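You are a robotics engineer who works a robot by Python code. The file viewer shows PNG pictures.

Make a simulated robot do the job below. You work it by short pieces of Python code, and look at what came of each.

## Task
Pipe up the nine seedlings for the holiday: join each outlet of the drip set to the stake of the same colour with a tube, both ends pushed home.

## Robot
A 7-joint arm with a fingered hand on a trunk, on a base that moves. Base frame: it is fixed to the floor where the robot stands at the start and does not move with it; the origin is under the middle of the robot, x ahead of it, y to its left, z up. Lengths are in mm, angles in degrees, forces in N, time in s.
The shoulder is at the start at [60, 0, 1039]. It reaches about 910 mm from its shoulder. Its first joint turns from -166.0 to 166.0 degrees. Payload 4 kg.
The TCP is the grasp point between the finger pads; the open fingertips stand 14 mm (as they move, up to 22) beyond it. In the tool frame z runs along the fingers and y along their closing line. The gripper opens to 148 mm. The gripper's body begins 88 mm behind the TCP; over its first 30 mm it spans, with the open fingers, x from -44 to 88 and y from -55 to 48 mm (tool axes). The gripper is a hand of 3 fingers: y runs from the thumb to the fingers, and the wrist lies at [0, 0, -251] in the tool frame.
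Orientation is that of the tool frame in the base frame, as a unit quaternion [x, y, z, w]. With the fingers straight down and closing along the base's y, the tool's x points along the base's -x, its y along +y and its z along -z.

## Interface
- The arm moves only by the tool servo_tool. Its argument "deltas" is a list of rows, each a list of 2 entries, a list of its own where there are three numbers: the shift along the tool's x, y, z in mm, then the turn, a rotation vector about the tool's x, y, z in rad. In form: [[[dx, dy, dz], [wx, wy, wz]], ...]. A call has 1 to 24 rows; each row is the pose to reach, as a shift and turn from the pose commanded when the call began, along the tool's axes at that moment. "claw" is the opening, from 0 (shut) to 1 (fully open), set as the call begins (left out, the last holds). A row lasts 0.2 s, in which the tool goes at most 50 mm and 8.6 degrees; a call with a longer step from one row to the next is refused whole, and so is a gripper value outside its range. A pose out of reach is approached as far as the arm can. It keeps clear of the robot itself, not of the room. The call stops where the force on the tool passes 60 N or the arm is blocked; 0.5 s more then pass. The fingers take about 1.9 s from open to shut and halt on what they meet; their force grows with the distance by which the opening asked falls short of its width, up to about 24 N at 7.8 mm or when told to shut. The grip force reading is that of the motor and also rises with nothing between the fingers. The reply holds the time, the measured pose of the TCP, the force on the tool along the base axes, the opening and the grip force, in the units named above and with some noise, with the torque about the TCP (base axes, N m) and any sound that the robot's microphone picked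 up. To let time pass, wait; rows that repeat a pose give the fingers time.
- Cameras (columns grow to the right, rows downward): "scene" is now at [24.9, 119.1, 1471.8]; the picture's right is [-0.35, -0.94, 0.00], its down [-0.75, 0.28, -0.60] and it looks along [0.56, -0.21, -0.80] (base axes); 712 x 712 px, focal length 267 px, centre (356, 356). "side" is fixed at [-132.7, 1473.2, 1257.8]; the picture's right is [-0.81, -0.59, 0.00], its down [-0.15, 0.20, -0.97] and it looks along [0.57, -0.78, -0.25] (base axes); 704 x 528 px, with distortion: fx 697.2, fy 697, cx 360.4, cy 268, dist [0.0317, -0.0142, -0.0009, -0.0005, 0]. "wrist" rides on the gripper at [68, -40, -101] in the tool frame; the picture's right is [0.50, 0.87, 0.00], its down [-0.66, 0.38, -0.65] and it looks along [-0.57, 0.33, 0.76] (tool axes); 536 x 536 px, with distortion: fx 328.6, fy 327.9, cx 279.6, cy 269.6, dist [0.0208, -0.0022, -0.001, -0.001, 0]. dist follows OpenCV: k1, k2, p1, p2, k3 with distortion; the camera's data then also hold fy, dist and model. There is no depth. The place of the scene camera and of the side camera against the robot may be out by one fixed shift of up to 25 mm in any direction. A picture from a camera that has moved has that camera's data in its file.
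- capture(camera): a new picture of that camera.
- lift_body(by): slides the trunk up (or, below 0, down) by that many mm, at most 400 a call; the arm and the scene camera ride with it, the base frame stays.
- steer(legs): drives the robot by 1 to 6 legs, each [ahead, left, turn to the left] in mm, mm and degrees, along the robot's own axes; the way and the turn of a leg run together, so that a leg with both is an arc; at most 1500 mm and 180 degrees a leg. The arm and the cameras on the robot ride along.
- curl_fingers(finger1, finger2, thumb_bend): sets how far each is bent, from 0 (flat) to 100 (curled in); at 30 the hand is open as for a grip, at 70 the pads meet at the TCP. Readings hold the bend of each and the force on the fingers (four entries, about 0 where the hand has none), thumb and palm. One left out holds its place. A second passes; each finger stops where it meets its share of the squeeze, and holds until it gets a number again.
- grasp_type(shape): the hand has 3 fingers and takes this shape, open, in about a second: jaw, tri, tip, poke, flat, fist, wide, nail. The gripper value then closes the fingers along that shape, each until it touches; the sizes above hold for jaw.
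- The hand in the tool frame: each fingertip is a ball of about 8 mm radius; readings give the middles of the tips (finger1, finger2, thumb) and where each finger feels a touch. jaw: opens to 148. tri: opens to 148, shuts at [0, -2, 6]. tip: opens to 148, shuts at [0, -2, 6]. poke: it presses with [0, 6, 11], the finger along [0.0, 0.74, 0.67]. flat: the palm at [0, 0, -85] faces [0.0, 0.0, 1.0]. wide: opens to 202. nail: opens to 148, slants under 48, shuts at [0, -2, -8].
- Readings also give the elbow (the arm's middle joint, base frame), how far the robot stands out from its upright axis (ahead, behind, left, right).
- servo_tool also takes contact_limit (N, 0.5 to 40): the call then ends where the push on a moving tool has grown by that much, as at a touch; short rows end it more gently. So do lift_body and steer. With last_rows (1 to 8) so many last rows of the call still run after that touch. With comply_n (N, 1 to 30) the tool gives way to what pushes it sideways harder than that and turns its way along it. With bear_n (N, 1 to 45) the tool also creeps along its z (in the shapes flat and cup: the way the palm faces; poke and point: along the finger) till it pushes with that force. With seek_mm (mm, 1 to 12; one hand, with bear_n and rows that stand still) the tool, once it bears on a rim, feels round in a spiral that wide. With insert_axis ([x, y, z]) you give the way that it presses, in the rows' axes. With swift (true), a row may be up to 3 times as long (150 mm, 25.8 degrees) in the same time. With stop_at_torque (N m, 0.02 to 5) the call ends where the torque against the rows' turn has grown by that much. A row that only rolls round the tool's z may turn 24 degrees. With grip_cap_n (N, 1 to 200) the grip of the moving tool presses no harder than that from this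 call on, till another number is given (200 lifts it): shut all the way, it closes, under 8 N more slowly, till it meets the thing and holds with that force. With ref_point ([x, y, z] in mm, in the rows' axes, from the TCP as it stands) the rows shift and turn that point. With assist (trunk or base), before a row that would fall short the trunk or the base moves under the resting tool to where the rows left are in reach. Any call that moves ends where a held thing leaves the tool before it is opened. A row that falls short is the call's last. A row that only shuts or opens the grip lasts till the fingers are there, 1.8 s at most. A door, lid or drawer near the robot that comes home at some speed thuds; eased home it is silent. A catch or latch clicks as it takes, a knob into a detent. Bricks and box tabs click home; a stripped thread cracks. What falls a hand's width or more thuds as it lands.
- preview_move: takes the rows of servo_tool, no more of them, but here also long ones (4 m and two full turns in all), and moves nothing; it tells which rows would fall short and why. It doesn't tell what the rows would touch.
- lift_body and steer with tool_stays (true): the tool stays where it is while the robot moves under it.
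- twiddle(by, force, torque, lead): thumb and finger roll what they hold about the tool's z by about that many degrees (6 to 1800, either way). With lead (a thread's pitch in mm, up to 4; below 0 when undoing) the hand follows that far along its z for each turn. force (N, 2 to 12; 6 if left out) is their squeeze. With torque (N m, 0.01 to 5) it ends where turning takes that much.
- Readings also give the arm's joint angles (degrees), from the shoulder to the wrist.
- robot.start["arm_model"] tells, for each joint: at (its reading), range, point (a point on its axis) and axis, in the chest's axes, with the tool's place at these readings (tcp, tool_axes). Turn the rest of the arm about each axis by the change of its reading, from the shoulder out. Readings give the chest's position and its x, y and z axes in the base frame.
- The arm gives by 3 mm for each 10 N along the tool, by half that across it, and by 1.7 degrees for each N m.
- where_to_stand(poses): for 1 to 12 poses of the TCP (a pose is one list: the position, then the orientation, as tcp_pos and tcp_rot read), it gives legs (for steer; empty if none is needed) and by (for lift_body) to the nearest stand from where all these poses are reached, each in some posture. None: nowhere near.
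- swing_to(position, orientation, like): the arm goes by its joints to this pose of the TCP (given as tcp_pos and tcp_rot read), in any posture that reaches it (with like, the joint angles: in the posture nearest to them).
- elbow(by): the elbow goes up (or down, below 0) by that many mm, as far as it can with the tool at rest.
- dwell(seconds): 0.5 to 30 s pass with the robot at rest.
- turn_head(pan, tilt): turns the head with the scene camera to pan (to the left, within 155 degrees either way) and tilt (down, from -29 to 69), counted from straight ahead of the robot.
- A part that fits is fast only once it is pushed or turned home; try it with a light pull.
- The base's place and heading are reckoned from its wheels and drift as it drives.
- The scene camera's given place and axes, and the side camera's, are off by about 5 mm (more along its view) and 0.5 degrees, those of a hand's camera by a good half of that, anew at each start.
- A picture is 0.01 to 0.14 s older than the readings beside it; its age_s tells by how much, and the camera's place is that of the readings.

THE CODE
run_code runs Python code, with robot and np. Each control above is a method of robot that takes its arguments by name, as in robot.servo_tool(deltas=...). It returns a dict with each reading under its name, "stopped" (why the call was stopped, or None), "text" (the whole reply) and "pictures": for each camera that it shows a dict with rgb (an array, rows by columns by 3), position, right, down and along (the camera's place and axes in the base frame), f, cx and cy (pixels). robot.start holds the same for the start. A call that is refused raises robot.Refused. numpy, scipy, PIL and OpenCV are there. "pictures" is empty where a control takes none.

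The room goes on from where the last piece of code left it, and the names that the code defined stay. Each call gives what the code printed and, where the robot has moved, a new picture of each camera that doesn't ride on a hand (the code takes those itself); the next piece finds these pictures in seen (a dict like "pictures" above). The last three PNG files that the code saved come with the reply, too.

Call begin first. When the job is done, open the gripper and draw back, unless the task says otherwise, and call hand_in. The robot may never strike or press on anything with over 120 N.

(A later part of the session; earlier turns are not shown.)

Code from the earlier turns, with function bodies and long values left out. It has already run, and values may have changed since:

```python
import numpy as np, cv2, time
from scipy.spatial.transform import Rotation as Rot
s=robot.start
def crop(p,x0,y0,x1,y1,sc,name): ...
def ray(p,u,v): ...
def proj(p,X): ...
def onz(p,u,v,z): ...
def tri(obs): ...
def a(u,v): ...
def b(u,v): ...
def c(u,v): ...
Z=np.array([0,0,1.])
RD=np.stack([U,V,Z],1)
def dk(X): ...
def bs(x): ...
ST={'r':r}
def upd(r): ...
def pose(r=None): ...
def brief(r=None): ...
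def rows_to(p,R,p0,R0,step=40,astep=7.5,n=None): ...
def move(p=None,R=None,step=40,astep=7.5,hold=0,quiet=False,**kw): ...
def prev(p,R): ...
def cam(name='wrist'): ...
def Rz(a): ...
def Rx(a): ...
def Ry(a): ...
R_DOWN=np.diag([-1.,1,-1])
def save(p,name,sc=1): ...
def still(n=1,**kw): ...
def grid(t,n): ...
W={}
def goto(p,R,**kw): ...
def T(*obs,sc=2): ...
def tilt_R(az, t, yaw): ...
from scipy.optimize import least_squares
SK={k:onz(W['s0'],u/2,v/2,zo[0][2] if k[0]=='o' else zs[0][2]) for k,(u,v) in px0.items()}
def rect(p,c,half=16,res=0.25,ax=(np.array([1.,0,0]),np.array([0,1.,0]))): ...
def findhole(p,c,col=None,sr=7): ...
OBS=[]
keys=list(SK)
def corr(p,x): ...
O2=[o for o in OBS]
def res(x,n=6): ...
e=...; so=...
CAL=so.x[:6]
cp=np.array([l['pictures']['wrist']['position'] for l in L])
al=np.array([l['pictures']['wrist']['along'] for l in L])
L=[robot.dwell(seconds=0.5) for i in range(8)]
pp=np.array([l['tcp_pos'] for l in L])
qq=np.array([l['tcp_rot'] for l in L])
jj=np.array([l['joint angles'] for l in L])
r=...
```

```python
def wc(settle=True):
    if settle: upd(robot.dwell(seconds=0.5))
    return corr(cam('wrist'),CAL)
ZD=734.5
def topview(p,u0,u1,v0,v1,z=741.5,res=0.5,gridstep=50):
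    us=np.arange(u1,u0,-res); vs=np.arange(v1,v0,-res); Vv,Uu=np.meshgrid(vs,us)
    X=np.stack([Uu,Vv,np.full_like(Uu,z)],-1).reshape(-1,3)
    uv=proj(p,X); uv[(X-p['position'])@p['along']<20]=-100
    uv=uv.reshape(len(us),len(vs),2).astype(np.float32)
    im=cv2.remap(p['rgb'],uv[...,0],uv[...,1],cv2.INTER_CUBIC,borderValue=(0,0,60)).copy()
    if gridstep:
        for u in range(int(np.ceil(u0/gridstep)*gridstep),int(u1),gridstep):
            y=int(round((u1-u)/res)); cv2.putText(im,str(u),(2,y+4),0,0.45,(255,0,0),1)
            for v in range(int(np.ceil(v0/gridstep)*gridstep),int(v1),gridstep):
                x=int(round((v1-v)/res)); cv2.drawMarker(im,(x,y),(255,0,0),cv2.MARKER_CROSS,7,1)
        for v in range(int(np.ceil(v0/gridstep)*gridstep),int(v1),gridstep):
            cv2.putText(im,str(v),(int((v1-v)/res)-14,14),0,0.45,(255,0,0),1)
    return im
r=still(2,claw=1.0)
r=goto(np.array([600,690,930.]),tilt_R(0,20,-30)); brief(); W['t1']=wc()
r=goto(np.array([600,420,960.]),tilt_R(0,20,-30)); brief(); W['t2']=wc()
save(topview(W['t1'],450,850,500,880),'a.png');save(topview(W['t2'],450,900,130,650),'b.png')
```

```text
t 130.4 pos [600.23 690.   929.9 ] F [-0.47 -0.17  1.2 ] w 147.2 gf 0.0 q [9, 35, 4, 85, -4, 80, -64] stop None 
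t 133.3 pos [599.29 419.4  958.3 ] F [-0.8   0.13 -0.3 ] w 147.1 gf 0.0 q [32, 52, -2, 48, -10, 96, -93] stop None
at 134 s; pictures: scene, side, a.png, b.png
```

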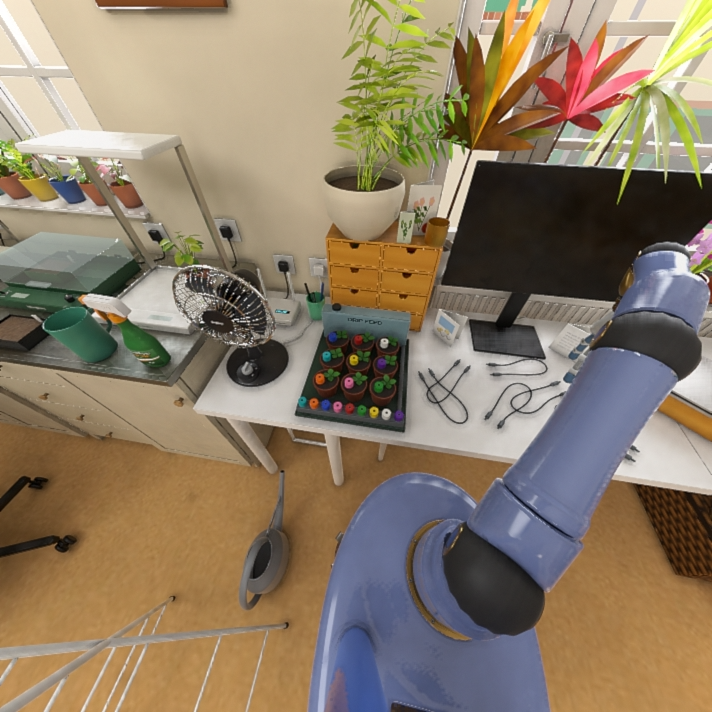

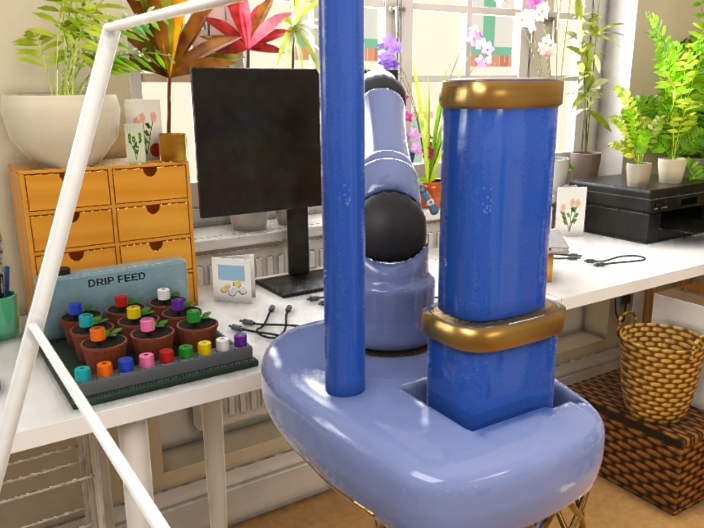

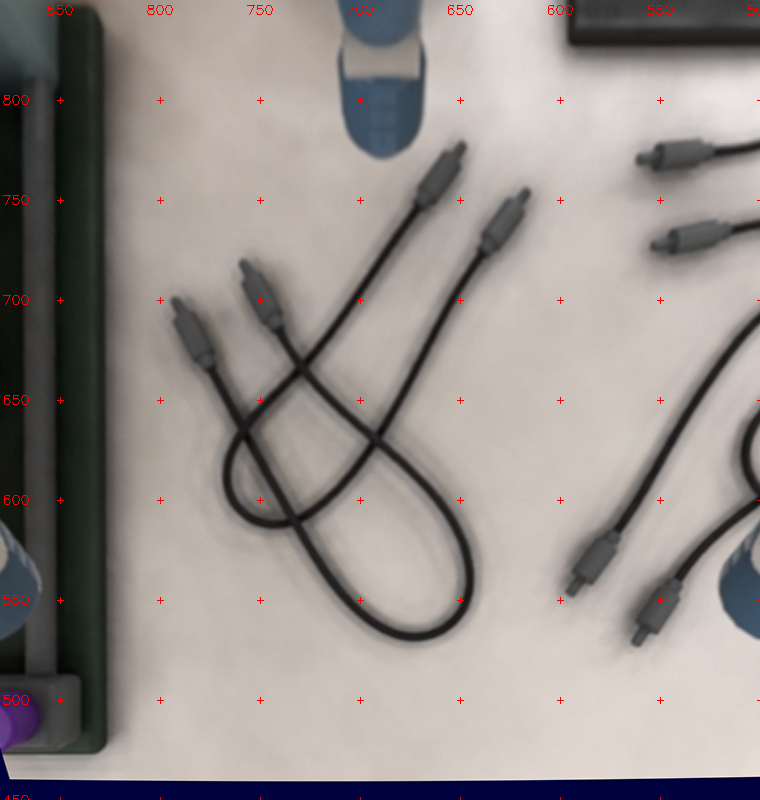

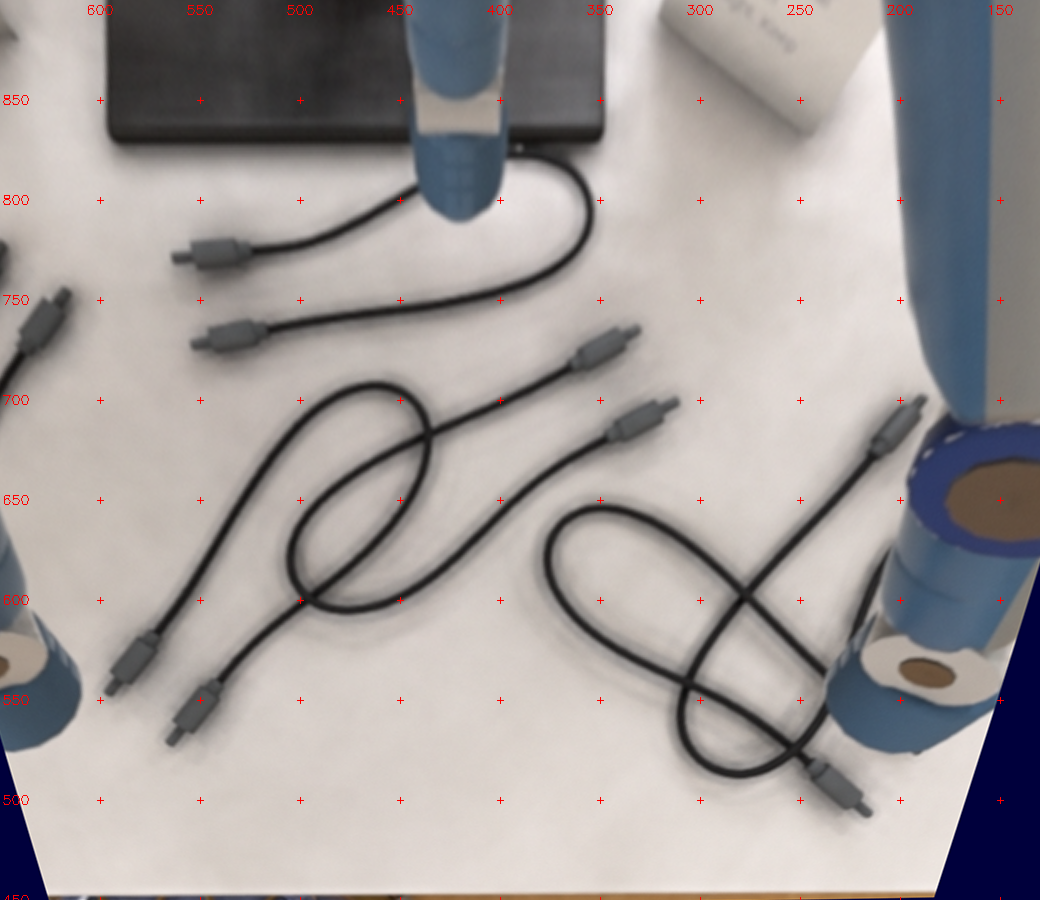

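```python
GEO=np.array([11.,33.,39.,3.,7.,4.4])  # spigot end, body end, boot end, radii
def frame(d):
    d=d/np.linalg.norm(d); a=np.cross(d,[0,0,1.]) if abs(d[2])<0.9 else np.cross(d,[1.,0,0]); a/=np.linalg.norm(a); return d,a,np.cross(d,a)
TH=np.linspace(0,2*np.pi,28,endpoint=False)
def hulls(p,tip,d,G=None,tube=5):
    G=GEO if G is None else G
    d,a,b=frame(np.array(d,float)); C=np.cos(TH)[:,None]*a+np.sin(TH)[:,None]*b; H=[]
    parts=[[(0,G[3]-0.7),(0.7,G[3]),(G[0],G[3])],[(G[0],G[4]),(G[1],G[4])],[(G[1],G[5]),(G[2],G[5])]]
    if tube: parts.append([(G[2],2.5),(G[2]+tube,2.5)])
    for pt in parts:
        uv=proj(p,np.vstack([tip-d*s+C*r for s,r in pt])).astype(np.float32); H.append(cv2.convexHull(uv)[:,0,:].astype(float))
    return H
def sdf(H,Pts):
    out=None
    for h in H:
        e=np.roll(h,-1,0)-h; L=np.linalg.norm(e,axis=1); k=L>1e-4; e=e[k]/L[k,None]; hh=h[k]; n=np.stack([e[:,1],-e[:,0]],1)
        if ((h.mean(0)-hh)*n).sum(1).mean()>0: n=-n
        dd=(Pts@n.T-(hh*n).sum(1)).max(1); out=dd if out is None else np.minimum(out,dd)
    return out
def gray(p): return p['rgb'].astype(np.float32).mean(2)
def fit_plug(ps,tip,d,mode='table',geo=False,iters=3,z=None,valid=None):
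    tip=np.array(tip,float); d=np.array(d,float)/np.linalg.norm(d); G=GEO.copy()
    for it in range(iters):
        band=[7,4,3,3][it]; soft=[2.0,1.2,0.9,0.9][it]; data=[]
        for p in ps:
            H=hulls(p,tip,d,G,tube=0); al=np.vstack(H); x0,y0=np.maximum(al.min(0)-10,0).astype(int); x1,y1=np.minimum(al.max(0)+10,535).astype(int)
            X,Y=np.meshgrid(np.arange(x0,x1+1),np.arange(y0,y1+1)); Pts=np.stack([X.ravel(),Y.ravel()],1).astype(float)
            sd=sdf(H,Pts); g=gray(p); gv=g[Y.ravel(),X.ravel()]
            fg=np.percentile(gv[sd<0],40); bgm=cv2.dilate(cv2.GaussianBlur(g,(0,0),1),np.ones((7,7),np.uint8)); bg=np.maximum(bgm[Y.ravel(),X.ravel()],fg+45)
            m=np.abs(sd)<band
            if valid is not None: m&=valid(p)[Y.ravel(),X.ravel()]
            data.append((p,Pts[m],np.clip((bg-gv)/(bg-fg),0,1)[m]))
        d0,a,b=frame(d); mid=tip-20*d0
        def unp(x):
            if mode=='table':
                dd=d0+x[2]*a*0.05; dd/=np.linalg.norm(dd); m_=mid+np.array([x[0],x[1],0]); k=3
            else:
                dd=d0+(x[3]*a+x[4]*b)*0.05; dd/=np.linalg.norm(dd); m_=mid+x[:3]; k=5
            return m_+20*dd,dd,(G+x[k:] if geo else G)
        def f(x):
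            t_,dd,GG=unp(x)
            return np.concatenate([1/(1+np.exp(np.clip(sdf(hulls(p,t_,dd,GG),Pts)/(soft*0.6),-30,30)))-y for p,Pts,y in data])
        n=(3 if mode=='table' else 5)+(6 if geo else 0)
        so=least_squares(f,np.full(n,1e-3),diff_step=None,jac=lambda x:np.stack([(f(x+0.05*e)-f(x-0.05*e))/0.1 for e in np.eye(n)],1),loss='soft_l1',f_scale=0.25,max_nfev=15)
        tip,d,G=unp(so.x)
    return tip,d,G,float(np.sqrt((so.fun**2).mean()))
def overlay(p,items,c=None,half=60,sc=4,pts=()):
    c=proj(p,items[0][0]-20*np.array(items[0][1])) if c is None else c
    x0=int(np.clip(c[0]-half,0,p['rgb'].shape[1]-2*half));y0=int(np.clip(c[1]-half,0,p['rgb'].shape[0]-2*half))
    im=cv2.resize(p['rgb'][y0:y0+2*half,x0:x0+2*half],None,fx=sc,fy=sc,interpolation=cv2.INTER_CUBIC)
    for t_,d_ in items:
        for h in hulls(p,t_,d_,tube=0): cv2.polylines(im,[(((h-[x0,y0]+0.5)*sc-0.5)*16).astype(np.int32)],True,(255,40,40),1,cv2.LINE_AA,4)
    for X in pts:
        q=(proj(p,X)-[x0,y0]+0.5)*sc-0.5; cv2.drawMarker(im,(int(round(q[0])),int(round(q[1]))),(0,255,0),cv2.MARKER_CROSS,9,1)
    return im
ps=[W[k] for k in ['p0c','p1c','p2c']]
t0=time.time()
A=fit_plug(ps,[528.4,563.2,744.5],np.array([528.4,563.2,744.5])-[560,540.6,740.2],mode='free',geo=True);print(A)
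B=fit_plug(ps,[553.1,595.2,741.5],np.array([553.1,595.2,741.5])-[583.8,571.5,741.5],mode='free',geo=True);print(B,time.time()-t0)
save(grid([overlay(p,[A[:2],B[:2]],half=80,sc=3) for p in ps],3),'a.png')
```

```text
(array([528.62, 563.52, 744.64]), array([-0.79,  0.58,  0.19]), array([10.31, 32.45, 42.14,  2.91,  6.93,  4.88]), 0.24430710748975856)
(array([553.09, 595.27, 741.44]), array([-0.79,  0.6 ,  0.1 ]), array([10.11, 32.92, 43.71,  3.05,  7.07,  4.76]), 0.24792703069112992) 23.682722568511963
at 134 s; pictures: a.png
```

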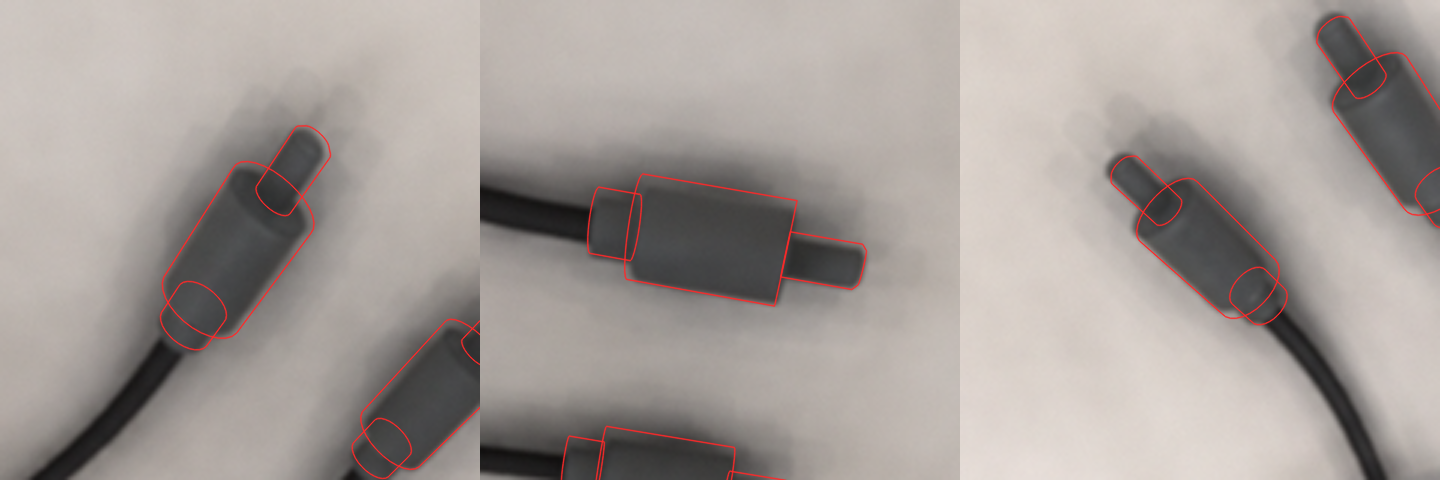

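```python
from scipy.ndimage import map_coordinates
GEO=np.array([10.3,32.3,39.,2.8,6.5,4.3])
def contour_pts(H,step=1.5):
    P_=[];N_=[]
    for i,h in enumerate(H):
        e=np.roll(h,-1,0)-h; L=np.linalg.norm(e,axis=1); cs=np.r_[0,np.cumsum(L)]; s_=np.arange(0,cs[-1],step); j=np.minimum(np.searchsorted(cs,s_,side='right')-1,len(h)-1)
        t_=e[j]/np.maximum(L[j],1e-6)[:,None]; q=h[j]+t_*(s_-cs[j])[:,None]; n=np.stack([t_[:,1],-t_[:,0]],1)
        if ((h.mean(0)-q)*n).sum(1).mean()>0: n=-n
        k=sdf([g for m,g in enumerate(H) if m!=i],q)>1.2
        if i==3: continue
        P_.append(q[k]);N_.append(n[k])
    return np.vstack(P_),np.vstack(N_)
def edges(p,tip,d,G,rng,signed=True,valid=None,thr=3):
    q,n=contour_pts(hulls(p,tip,d,G)); s_=np.arange(-rng-1,rng+1.01,0.25)
    S_=q[:,None,:]+n[:,None,:]*s_[None,:,None]
    if 'sm' not in p: p['sm']=cv2.GaussianBlur(p['rgb'].astype(np.float32),(0,0),0.6)
    pr=np.stack([map_coordinates(p['sm'][...,c_],[S_[...,1],S_[...,0]],order=1,mode='nearest') for c_ in range(3)],-1)
    df=(pr[:,8:]-pr[:,:-8])/2; ss=s_[4:-4]
    g=df.mean(2) if signed else np.sqrt((df**2).mean(2))
    j=np.argmax(g*np.exp(-0.5*(ss/(rng*1.2))**2),1); gm=g[np.arange(len(q)),j]; ok=(gm>thr)&(j>0)&(j<len(ss)-1)
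    E=q+n*ss[j][:,None]
    ok&=(E.min(1)>1)&(E.max(1)<534)
    if valid is not None: ok&=valid(p,E)
    return E[ok],np.minimum(gm[ok]/10,1)
def fit_plug(ps,tip,d,mode='table',geo=False,rngs=(7,5,3,2,2),signed=True,valid=None,prior=None):
    tip=np.array(tip,float); d=np.array(d,float)/np.linalg.norm(d); G=GEO.copy()
    for it,rng in enumerate(rngs):
        data=[(p,)+edges(p,tip,d,G,rng,signed,valid) for p in ps]
        d0,a,b=frame(d); mid=tip-20*d0; gg=geo and it>1
        def unp(x):
            if mode=='table':
                dd=d0+x[2]*a*0.05; m_=mid+np.array([x[0],x[1],0]); k=3
            else:
                dd=d0+(x[3]*a+x[4]*b)*0.05; m_=mid+x[:3]; k=5
            dd=dd/np.linalg.norm(dd)
            return m_+20*dd,dd,(G+x[k:] if gg else G)
        def f(x):
            t_,dd,GG=unp(x)
            o=[sdf(hulls(p,t_,dd,GG),E)*w for p,E,w in data if len(E)]+[x*0.02]
            if prior is not None: o.append(prior(t_,dd))
            return np.concatenate(o)
        n=(3 if mode=='table' else 5)+(6 if gg else 0)
        so=least_squares(f,np.zeros(n),jac=lambda x:np.stack([(f(x+0.05*e)-f(x-0.05*e))/0.1 for e in np.eye(n)],1),loss='cauchy',f_scale=max(0.5,rng/4),max_nfev=8)
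        tip,d,G=unp(so.x)
    return tip,d,G,(round(float(np.median(np.abs(so.fun))),2),[len(E) for p,E,w in data])
t0=time.time()
A=fit_plug(ps,[528.4,563.2,744.5],np.array([528.4,563.2,744.5])-[560,540.6,740.2],mode='free',geo=True);print(A)
B=fit_plug(ps,[553.1,595.2,741.5],np.array([553.1,595.2,741.5])-[583.8,571.5,741.5],mode='free',geo=True);print(B,time.time()-t0)
GEO=(A[2]+B[2])/2
save(grid([overlay(p,[A[:2],B[:2]],half=80,sc=3) for p in ps],3),'a.png')
```

```text
(array([528.78, 563.46, 745.09]), array([-0.8 ,  0.59,  0.15]), array([10.75, 31.86, 38.42,  2.63,  6.35,  4.21]), (0.32, [124, 139, 97]))
(array([553.37, 595.07, 742.07]), array([-0.79,  0.61,  0.05]), array([10.69, 31.93, 38.33,  2.7 ,  6.37,  4.09]), (0.18, [112, 108, 99])) 6.871942520141602
at 134 s; pictures: a.png
```

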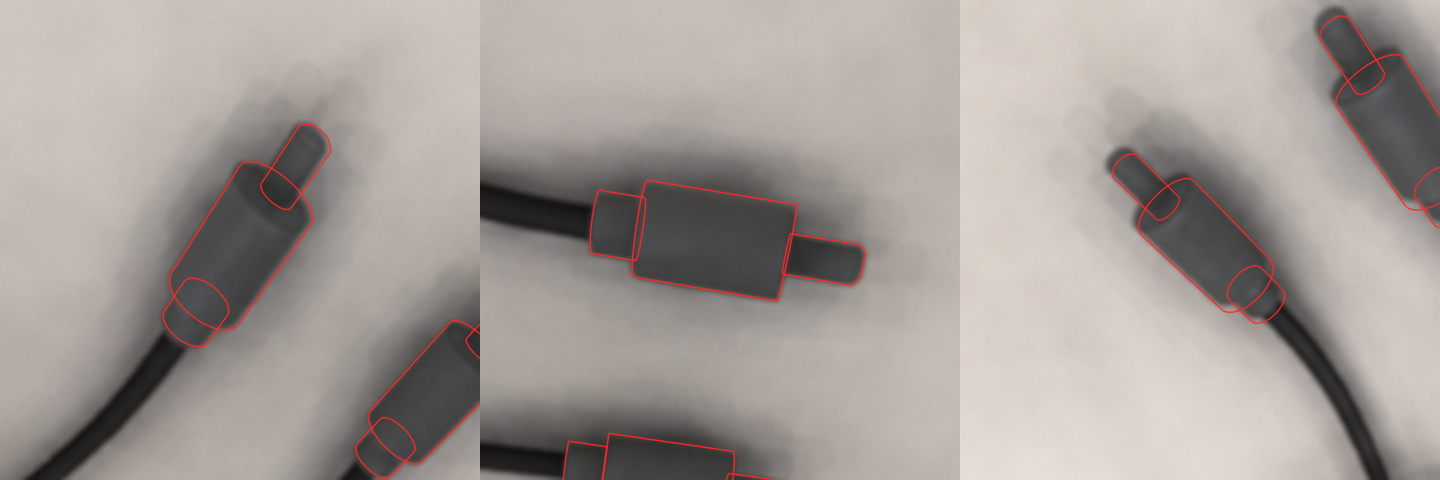

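```python
GEO=np.array([10.8,32.3,38.6,2.75,6.4,4.2])
r=goto(np.array([520,770,860.]),Rz(-30)@R_DOWN,claw=0.1)
r=goto(np.array([520,770,760.]),Rz(-30)@R_DOWN); r=upd(robot.dwell(seconds=0.5)); brief()
r=move([520,770,744],Rz(-30)@R_DOWN,step=0.8,contact_limit=2.5); print(r['text'])
r=upd(robot.dwell(seconds=1)); brief()
r=move([520,770,800],Rz(-30)@R_DOWN)
```

```text
t 139.1 pos [518.58 768.99 760.1 ] F [-0.3   0.53 -0.2 ] w 15.7 gf 0.1 q [0, 32, 4, 128, -7, 20, -51] stop None 
t 143.0 pos [521.51 769.12 750.1 ] F [ 0.27 -0.43  0.  ] w 16.0 gf 0.0 q [0, 34, 4, 128, -8, 18, -50] stop stopped in row 17: the force on the tool changed by as much as was asked; the commanded pose now lies on the row's line, as far along as the tool got 
time_s: 143.0
tcp_pos: [756.9, 539.1, 750.1]
tcp_rot: [0.427, 0.904, -0.003, 0.0]
contact_force: [0.1, -0.5, 0.0]
moment: [0.01, -0.01, 0.02]
gripper_width: 16.0
gripper_force: 0.0
shape: jaw
bend: [66.0, 66.0, 66.0]
finger forces: [0.2, 0.6, 0.1, 0.1, 0.0, 0.1]
fingertips: [[13.3, 7.0, 5.4], [-13.7, 8.6, 5.9], [-0.6, -14.8, 6.5]]
touch: [[9.7, 11.2, 15.2], [-10.6, 9.3, 14.7], -]
joint angles: [-0.1, 34.1, 3.7, 127.9, -7.5, 18.3, -50.0]
elbow: [625.1, 568.1, 1296.5]
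joints allow a turn about the tool's z of: [290.0, -180.0]
trunk travel left (down, up): [-473.0, 117.0]
robot x, y, heading: [365.2, 666.9, -21.0]
stands out: [472.0, 325.0, 338.0, 299.0]
chest position: [363.4, 668.8, 1037.7]
chest axes: [[0.9343, -0.3566, 0.0], [0.3566, 0.9343, -0.0001], [0.0001, 0.0, 1.0]]
head pan, tilt: [9.9, 50.0]
stopped in row 17: the force on the tool changed by as much as was asked; the commanded pose now lies on the row's line, as far along as the tool got
t 144.0 pos [521.42 769.09 750.6 ] F [-0.68 -0.47  2.4 ] w 14.1 gf 0.1 q [0, 34, 4, 128, -8, 18, -50] stop None 
t 144.8 pos [519.46 770.06 796.8 ] F [-0.07  0.19 -0.2 ] w 15.3 gf 0.0 q [2, 26, 6, 129, -6, 25, -52] stop None
at 145 s; pictures: scene, side
```

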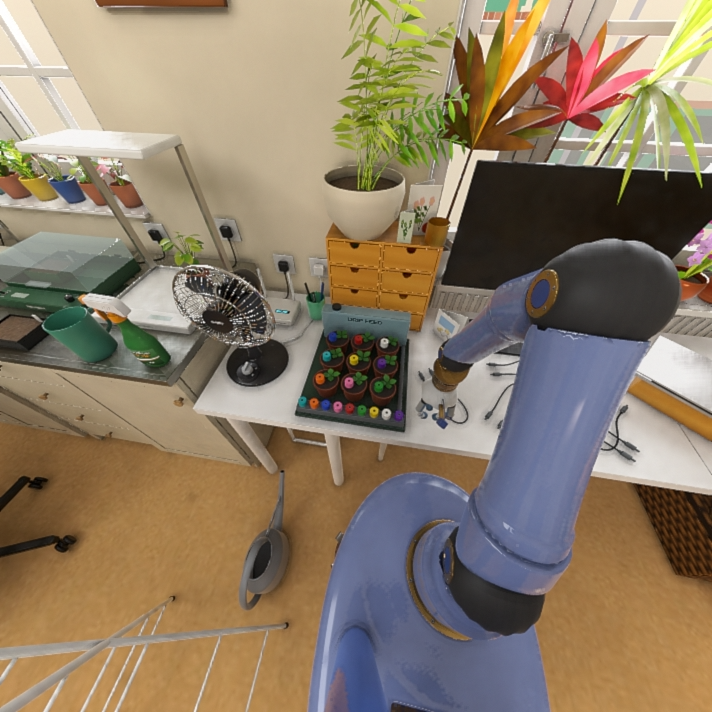

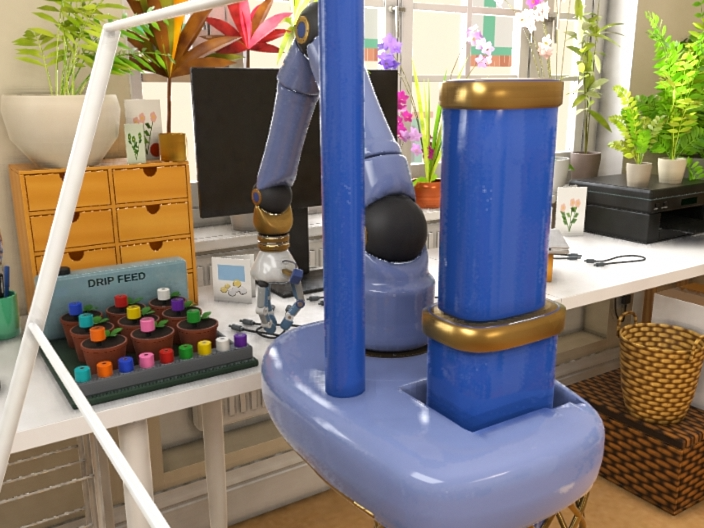

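```python
def rel(dw,n=1,**kw):
    p0,R0=pose(); d=R0.T@np.array(dw,float)
    return upd(robot.servo_tool(deltas=[[(d*(i+1)/n).tolist(),[0,0,0]] for i in range(n)],**kw))
r=move([520,770,840],Rz(-30)@R_DOWN); upd(robot.dwell(seconds=0.5)); pz,Rz0=pose(); print(pz)
cum=np.zeros(3)
for d in [(0,0,-1),(0,0,-1),(0,0,-1),(0,0,-1),(0,0,-1),(0,0,-5),(1,0,0),(1,0,0),(1,0,0),(-1,0,0),(-1,0,0),(-1,0,0),(0,1,0),(0,1,0),(0,1,0),(0,-1,0),(0,-1,0),(0,-1,0),(0,0,1),(0,0,1),(0,0,1),(0,0,7)]:
    r=rel(d); cum+=d; p1=pose()[0]; upd(robot.dwell(seconds=0.5)); p2,R2=pose()
    print(cum,p1-pz,p2-pz,np.degrees(Rot.from_matrix(R2@Rz0.T).as_rotvec()),r['chest position'][2])
```

```text
t 145.6 pos [520.43 771.17 841.1 ] F [0.34 0.23 0.1 ] w 15.1 gf 0.0 q [3, 20, 8, 128, -4, 33, -53] stop None 
[520.21 771.2  841.3 ]
[ 0.  0. -1.] [ 0.   0.  -0.1] [ 0.   0.  -0.1] [0. 0. 0.] 1038.2
[ 0.  0. -2.] [-0.29 -0.64 -1.4 ] [-0.17 -0.7  -1.7 ] [0. 0. 0.] 1038.2
[ 0.  0. -3.] [-0.2  -0.61 -1.7 ] [-0.2  -0.61 -1.7 ] [0. 0. 0.] 1038.2
[ 0.  0. -4.] [ 0.2  -0.25 -2.5 ] [ 0.01 -0.32 -2.5 ] [0. 0. 0.] 1038.2
[ 0.  0. -5.] [-1.64 -1.04 -1.8 ] [-1.55 -1.   -2.  ] [0. 0. 0.] 1038.2
[  0.   0. -10.] [-1.12 -0.42 -8.  ] [-0.94 -0.35 -8.  ] [0. 0. 0.] 1038.2
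[  1.   0. -10.] [ 0.31 -0.84 -9.  ] [ 0.02 -0.63 -9.2 ] [0. 0. 0.] 1038.2
[  2.   0. -10.] [  1.66  -1.3  -10.5 ] [  1.66  -1.3  -10.4 ] [0. 0. 0.] 1038.2
[  3.   0. -10.] [  2.65  -0.83 -10.3 ] [  2.69  -0.92 -10.2 ] [0. 0. 0.] 1038.2
[  2.   0. -10.] [ 2.59 -1.81 -8.5 ] [ 2.59 -1.81 -8.7 ] [0. 0. 0.] 1038.2
[  1.   0. -10.] [-0.25 -1.91 -8.1 ] [-0.22 -2.   -8.1 ] [0. 0. 0.] 1038.2
[  0.   0. -10.] [ -0.    -1.71 -10.2 ] [ -0.1   -1.74 -10.1 ] [0. 0. 0.] 1038.2
[  0.   1. -10.] [ 0.29 -0.21 -9.9 ] [ 0.33 -0.31 -9.9 ] [0. 0. 0.] 1038.2
[  0.   2. -10.] [ 0.49  1.25 -9.7 ] [ 0.44  1.12 -9.8 ] [0. 0. 0.] 1038.2
[  0.   3. -10.] [  0.31   1.18 -10.1 ] [  0.25   1.05 -10.1 ] [0. 0. 0.] 1038.2
[  0.   2. -10.] [  0.25   1.05 -10.1 ] [  0.25   1.05 -10.1 ] [0. 0. 0.] 1038.2
[  0.   1. -10.] [ 0.65  0.56 -9.7 ] [ 0.68  0.47 -9.8 ] [0. 0. 0.] 1038.2
[  0.   0. -10.] [  0.5   -1.63 -10.  ] [  0.56  -1.5  -10.  ] [0. 0. 0.] 1038.2
[ 0.  0. -9.] [ 0.53 -1.72 -8.2 ] [ 0.5  -1.63 -8.3 ] [0. 0. 0.] 1038.2
[ 0.  0. -8.] [ 0.74 -2.28 -6.9 ] [ 0.74 -2.28 -6.8 ] [0. 0. 0.] 1038.2
[ 0.  0. -7.] [-1.91  0.25 -6.  ] [-1.87  0.16 -6.  ] [0. 0. 0.] 1038.2
[0. 0. 0.] [ 0.76 -0.04 -0.1 ] [ 0.63  0.02 -0.1 ] [0. 0. 0.] 1038.2
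at 167 s; pictures: scene, side
```

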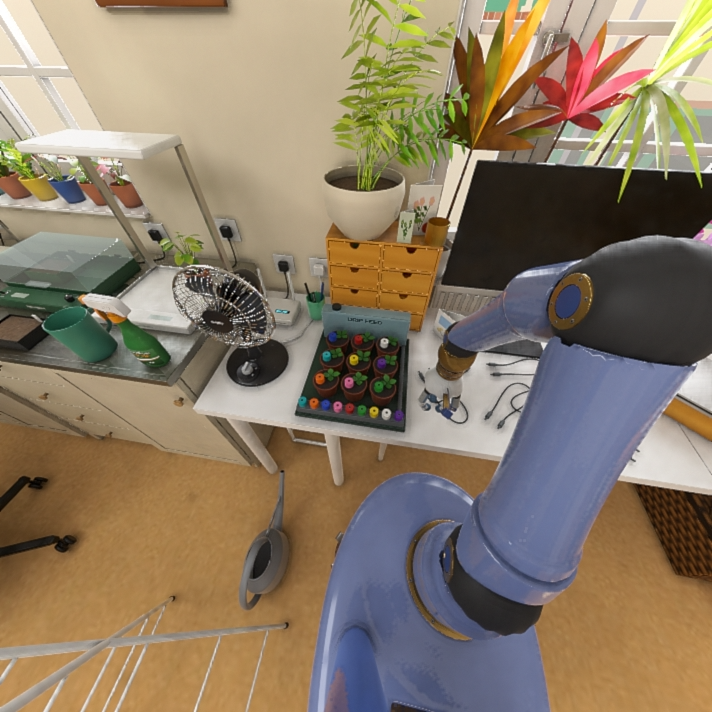

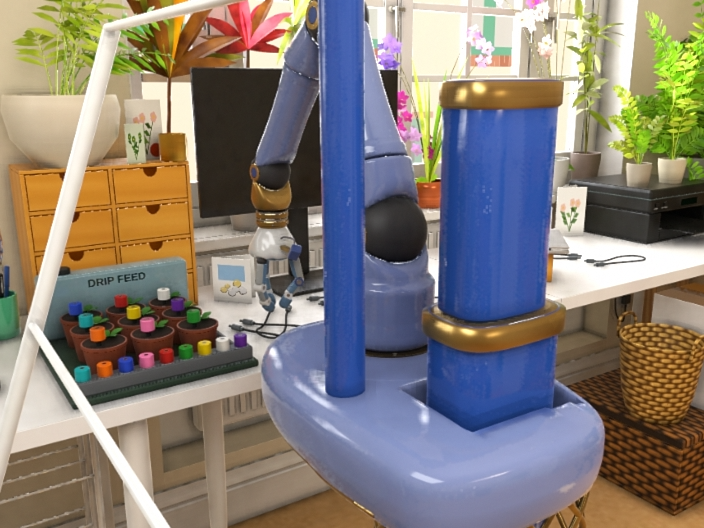

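```python
CMD=list(pose())
def sync(g=1.0):
    p,R=pose(); CMD[0]=CMD[0]+g*(p-CMD[0]); CMD[1]=CMD[1]@Rot.from_rotvec(g*Rot.from_matrix(CMD[1].T@R).as_rotvec()).as_matrix()
def angd(R1,R2): return float(np.degrees(np.linalg.norm(Rot.from_matrix(R1.T@R2).as_rotvec())))
def path(wps,step=40,astep=7.5,hold=0,quiet=False,ref=None,**kw):
    # wps: list of (p,R) for the point ref (tool frame, default TCP)
    ref=np.zeros(3) if ref is None else np.array(ref,float)
    seq=[]; pa,Ra=CMD[0]+CMD[1]@ref,CMD[1]
    for p,R in wps:
        p=pa if p is None else np.array(p,float); R=Ra if R is None else R
        w=Rot.from_matrix(Ra.T@R).as_rotvec(); th=np.linalg.norm(w)
        n=max(1,int(np.ceil(max((np.linalg.norm(p-pa)+th*np.linalg.norm(ref))/step,np.degrees(th)/astep)-1e-6)))
        for i in range(1,n+1):
            Ri=Ra@Rot.from_rotvec(w*i/n).as_matrix(); seq.append((pa+(p-pa)*i/n-Ri@ref,Ri))
        pa,Ra=p,R
    seq+=[seq[-1]]*hold
    while seq:
        ch=seq[:24]
        k=len(ch)
        for i,(p,R) in enumerate(ch):
            if angd(CMD[1],R)>150: k=i;break
        ch=seq[:k];seq=seq[k:]
        rows=[[(CMD[1].T@(p-CMD[0])).tolist(),Rot.from_matrix(CMD[1].T@R).as_rotvec().tolist()] for p,R in ch]
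        r=upd(robot.servo_tool(deltas=rows,**kw)); CMD[0],CMD[1]=ch[-1]
        p,R=pose(); F=np.linalg.norm(r['contact_force'])
        if r['stopped'] or 'bear_n' in kw or 'comply_n' in kw: sync(); break
        if (np.linalg.norm(p-CMD[0])>5+0.35*F or angd(R,CMD[1])>3):
            print('OFF',p-CMD[0],angd(R,CMD[1]),r['text'].split('\n')[-1]); r['stopped']='off'; sync(); break
        if F<2: sync(0.25)
    if not quiet or r['stopped']: brief(r)
    extra=[l for l in r['text'].split('\n') if any(s_ in l.lower() for s_ in('sound','click','thud','heard','short'))]
    if extra: print(extra)
    return r
def mv(p=None,R=None,**kw): return path([(p,R)],**kw)
def by(d,**kw): return path([(CMD[0]+np.array(d,float),None)],**kw)
def curl(a=None,b=None,t=None,show=True):
    kw={k:v for k,v in dict(finger1=a,finger2=b,thumb_bend=t).items() if v is not None}
    r=upd(robot.curl_fingers(**kw))
    if show: hand()
    return r
def hand():
    r=ST['r']; print('  tips',r['fingertips'],'ff',r['finger forces'],'gf',r['gripper_force'],'touch',r.get('touch'),'F',dk(r['contact_force']))
def hd(a): return np.array([np.cos(np.radians(a)),np.sin(np.radians(a)),0])
def RS(h,e):
    h=np.array([h[0],h[1],0.]);h/=np.linalg.norm(h); c_,s_=np.cos(np.radians(e)),np.sin(np.radians(e))
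    z=c_*h-s_*Z; y=-s_*h-c_*Z; return np.stack([np.cross(y,z),y,z],1)
PIN=np.array([0,8.2,6.])
ZD=736.; ZP=742.4
pl=fit_plug([W['t1']],[721,759,ZP],hd(28)); print(pl)
R=RS(pl[1],35); g=pl[0]-28*pl[1]
mv([560,760,880],Rz(-30)@R_DOWN)
prev(g+[0,0,60]-R@PIN,R)
```

```text
(array([719.29, 758.65, 742.4 ]), array([0.89, 0.46, 0.  ]), array([10.8 , 32.3 , 38.6 ,  2.75,  6.4 ,  4.2 ]), (0.23, [48]))
t 167.8 pos [560.72 758.95 881.2 ] F [ 0.08 -0.5   0.4 ] w 15.2 gf 0.1 q [6, 19, 8, 118, -4, 43, -56] stop None 
every row is in reach
fingertips at the last pose, as now bent (base frame): [[911.0, 444.0, 803.0], [908.0, 471.0, 803.0], [922.0, 459.0, 822.0]]
at 168 s; pictures: scene, side
```

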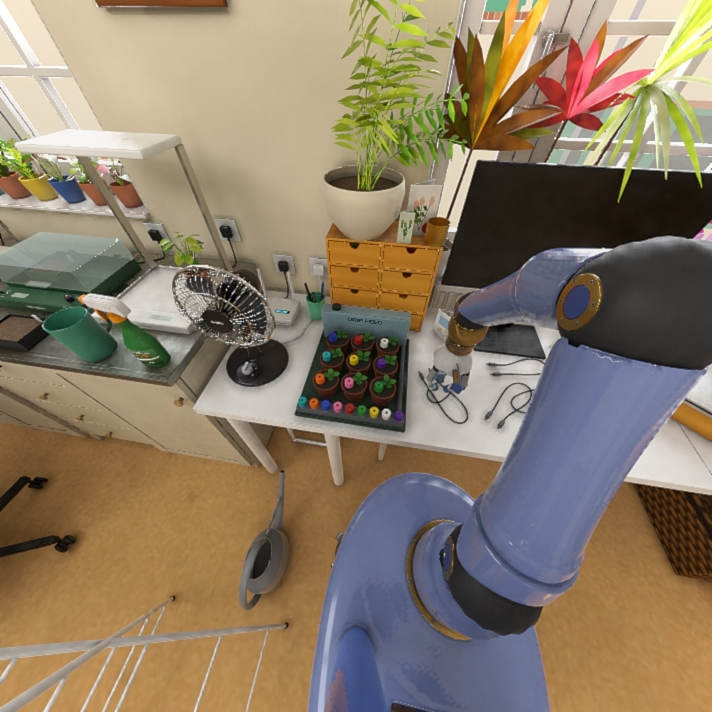

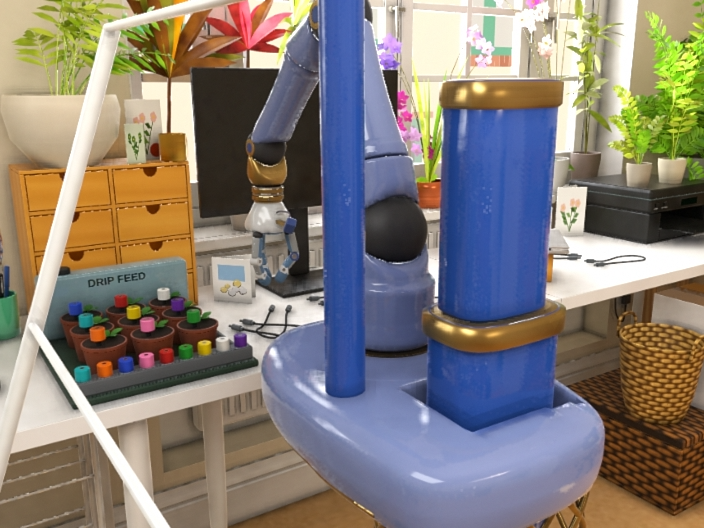

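```python
AM=s['arm_model']; q_at=np.array(AM['at']); RNG=np.array(AM['range']); JP=np.array(AM['point']); JA=np.array(AM['axis']); JA/=np.linalg.norm(JA,axis=1)[:,None]
def chest(r=None):
    r=r or ST['r']; return dk(r['chest position']), RD.T@np.array(r['chest axes']).T
def fk(q,ch=None):
    cp,cR=ch or chest(); R=np.eye(3); t=np.zeros(3); pts=[]
    for i in range(7):
        pts.append(cp+cR@(R@JP[i]+t))
        Ri=Rot.from_rotvec(JA[i]*np.radians(q[i]-q_at[i])).as_matrix(); t=t+R@(JP[i]-Ri@JP[i]); R=R@Ri
    return cp+cR@(R@np.array(AM['tcp'])+t), cR@R@np.array(AM['tool_axes']).T, np.array(pts)
def ik(p,R,q0=None,ch=None,w=0.02):
    q0=np.array(ST['r']['joint angles'] if q0 is None else q0,float); ch=ch or chest()
    def f(q):
        a,b,_=fk(q,ch); return np.r_[a-p,300*Rot.from_matrix(b.T@R).as_rotvec(),w*(q-q0)]
    so=least_squares(f,np.clip(q0,RNG[:,0]+1,RNG[:,1]-1),bounds=(RNG[:,0],RNG[:,1]),max_nfev=60)
    return so.x,float(np.linalg.norm(so.fun[:6]))
print(fk(ST['r']['joint angles'])[0],pose()[0])
def iks(p,R,n=14,ch=None):
    rs=np.random.RandomState(0); out=[]
    for i in range(n):
        q0=np.array([0,25,0,100,0,0,0.])+rs.uniform(-1,1,7)*[30,10,20,10,160,90,160]
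        q,e=ik(p,R,q0,ch)
        if e<1: out.append(q); print(np.round(q).astype(int),'elbow',fk(q,ch)[2][3])
    return out
o=iks(g+[0,0,60]-R@PIN,R,8)
curl(62,62,55)
r=mv(g+[0,0,90],R,ref=PIN); print(r['elbow'])
W['a']=wc(); save(W['a'],'w.png',1.5)
```

```text
[558.43 758.04 883.11] [560.72 758.95 881.2 ]
[  -1   44  -18  125  -51  -55 -159] elbow [ 425.56  739.68 1257.39]
[  1  43 -17 125 129  55  20] elbow [ 424.29  734.33 1258.54]
[-22  53 -43 125 131  70  35] elbow [ 442.68  830.99 1218.66]
[ 59  59  51 125 -20 -21 135] elbow [ 342.51  505.3  1192.79]
[  16   42    1  125  -51  -46 -168] elbow [ 409.58  678.86 1264.03]
[ 29  43  15 125 131  39   3] elbow [ 395.42  633.37 1259.68]
[  -5   45  -23  125  -51  -58 -156] elbow [ 429.47  756.91 1252.89]
[  -3   44  -21  125  -51  -57 -157] elbow [ 427.95  750.08 1254.81]
  tips [[20.0, 10.9, 6.1], [-19.5, 11.1, 6.0], [0.5, -36.0, 6.8]] ff [0.0, 0.0, 0.0, 0.0, 0.0, 0.0] gf 0.1 touch None F [ 0.03 -0.09 -0.8 ]
t 174.0 pos [694.51 744.9  843.4 ] F [-0.9   1.27  0.2 ] w 35.9 gf 0.0 q [-38, 67, -66, 127, -45, -86, -127] stop None 
[728.5, 710.3, 1153.5]
at 175 s; pictures: scene, side, w.png
```

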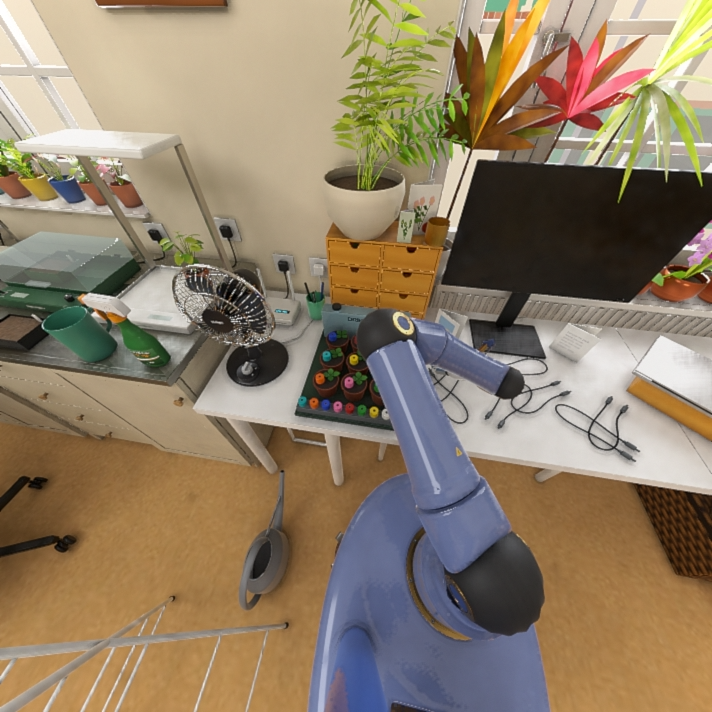

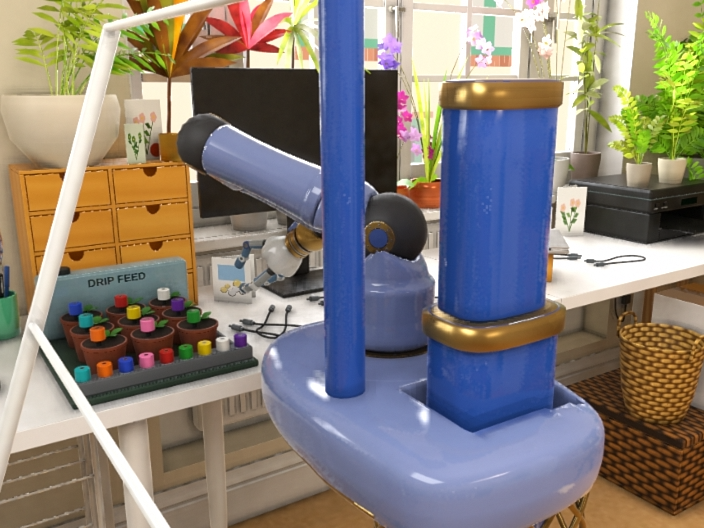

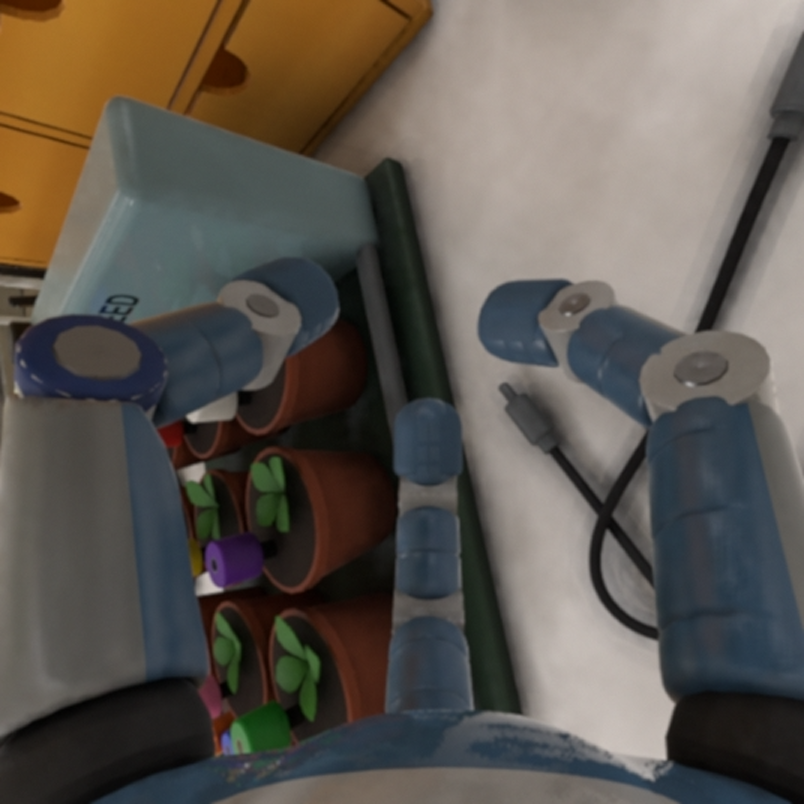

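```python
r=mv(g+[0,0,22],R,ref=PIN,step=20); print(dk(r['elbow']))
W['b']=wc()
def fingermask(p):
    im=cv2.GaussianBlur(p['rgb'].astype(np.float32),(0,0),1); m=(im[...,2]-im[...,0]>14)
    return cv2.dilate(m.astype(np.uint8),np.ones((7,7),np.uint8))>0
def valid(p,E):
    if 'fm' not in p: p['fm']=fingermask(p)
    return ~p['fm'][np.clip(E[:,1].round().astype(int),0,535),np.clip(E[:,0].round().astype(int),0,535)]
pl2=fit_plug([W['b']],pl[0],pl[1],valid=valid); print(pl2)
pl3=fit_plug([W['b'],W['t1']],pl[0],pl[1],valid=valid,mode='free'); print(pl3)
save(np.hstack([W['b']['rgb'],overlay(W['b'],[pl2[:2]],half=67)]),'w.png')
```

```text
t 175.8 pos [695.57 745.19 774.9 ] F [-0.1   0.28  0.1 ] w 35.8 gf 0.1 q [-34, 75, -58, 123, -37, -87, -132] stop None 
[ 457.83  909.1  1104.8 ]
(array([721.77, 760.29, 742.4 ]), array([0.88, 0.47, 0.  ]), array([10.8 , 32.3 , 38.6 ,  2.75,  6.4 ,  4.2 ]), (0.22, [82]))
(array([721.85, 760.73, 741.63]), array([ 0.87,  0.48, -0.03]), array([10.8 , 32.3 , 38.6 ,  2.75,  6.4 ,  4.2 ]), (0.23, [81, 42]))
at 176 s; pictures: scene, side, w.png
```

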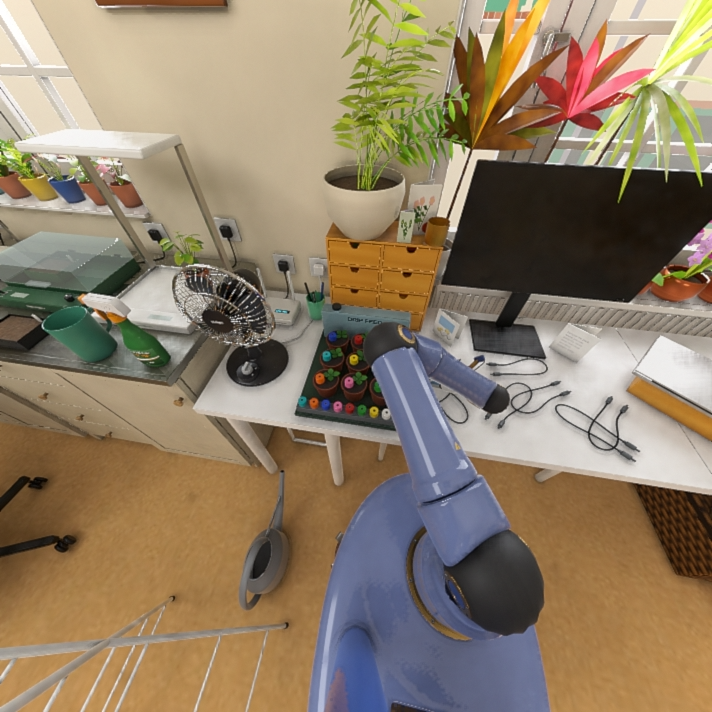

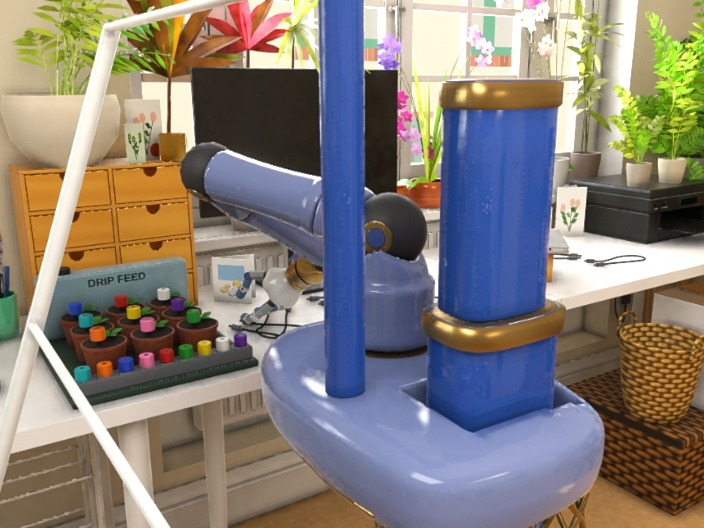

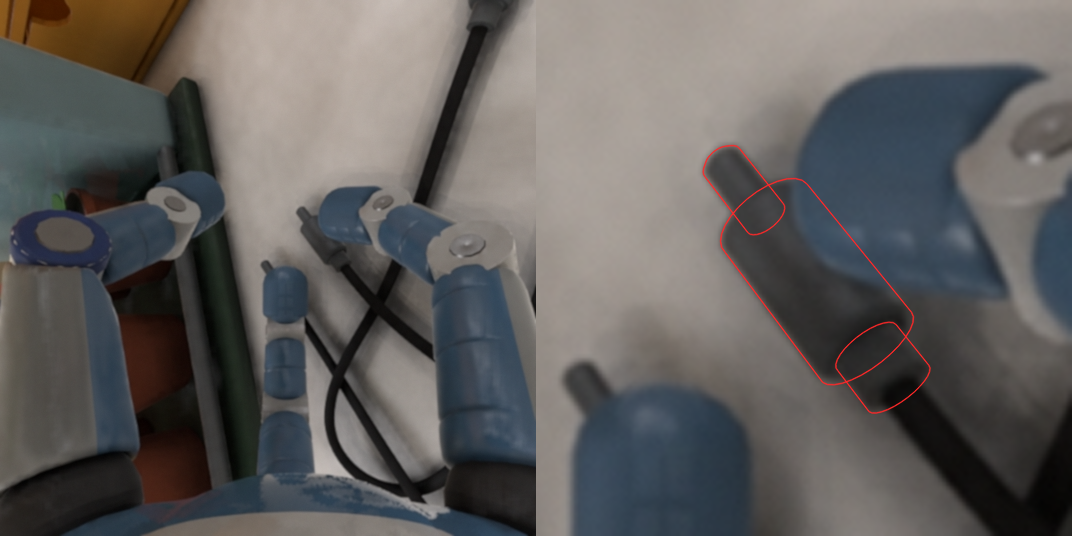

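```python
pl=pl2; R=RS(pl[1],35); g=pl[0]-27.5*pl[1]
def pin(): p,R_=pose(); return p+R_@PIN
r=mv(g+[0,0,9],R,ref=PIN,step=10); print(pin())
r=mv(g+[0,0,-2],R,ref=PIN,step=0.8,contact_limit=2.5); print(pin()); hand()
W['c']=wc(); hand()
save(W['c'],'w.png',1.5)
```

```text
t 177.1 pos [698.01 746.1  761.4 ] F [-0.28 -0.1   0.7 ] w 35.8 gf 0.1 q [-34, 76, -56, 122, -36, -86, -132] stop None 
[698.13 746.17 751.24]
t 180.0 pos [697.3  747.44 755.7 ] F [0.07 0.67 2.2 ] w 35.5 gf 0.1 q [-34, 77, -56, 122, -35, -86, -132] stop stopped in row 10: the force on the tool changed by as much as was asked; the commanded pose now lies on the row's line, as far along as the tool got 
[697.42 747.51 745.54]
  tips [[20.0, 10.9, 6.1], [-19.5, 11.1, 6.0], [0.5, -36.0, 6.8]] ff [0.0, 0.3, 0.1, 0.1, 0.0, 0.0] gf 0.1 touch None F [0.07 0.67 2.2 ]
  tips [[20.0, 10.9, 6.1], [-19.1, 11.2, 7.0], [0.5, -36.0, 6.8]] ff [0.1, 0.1, 0.0, 0.1, 0.0, 0.1] gf 0.0 touch None F [-0.01 -0.54  2.8 ]
at 181 s; pictures: scene, side, w.png
```

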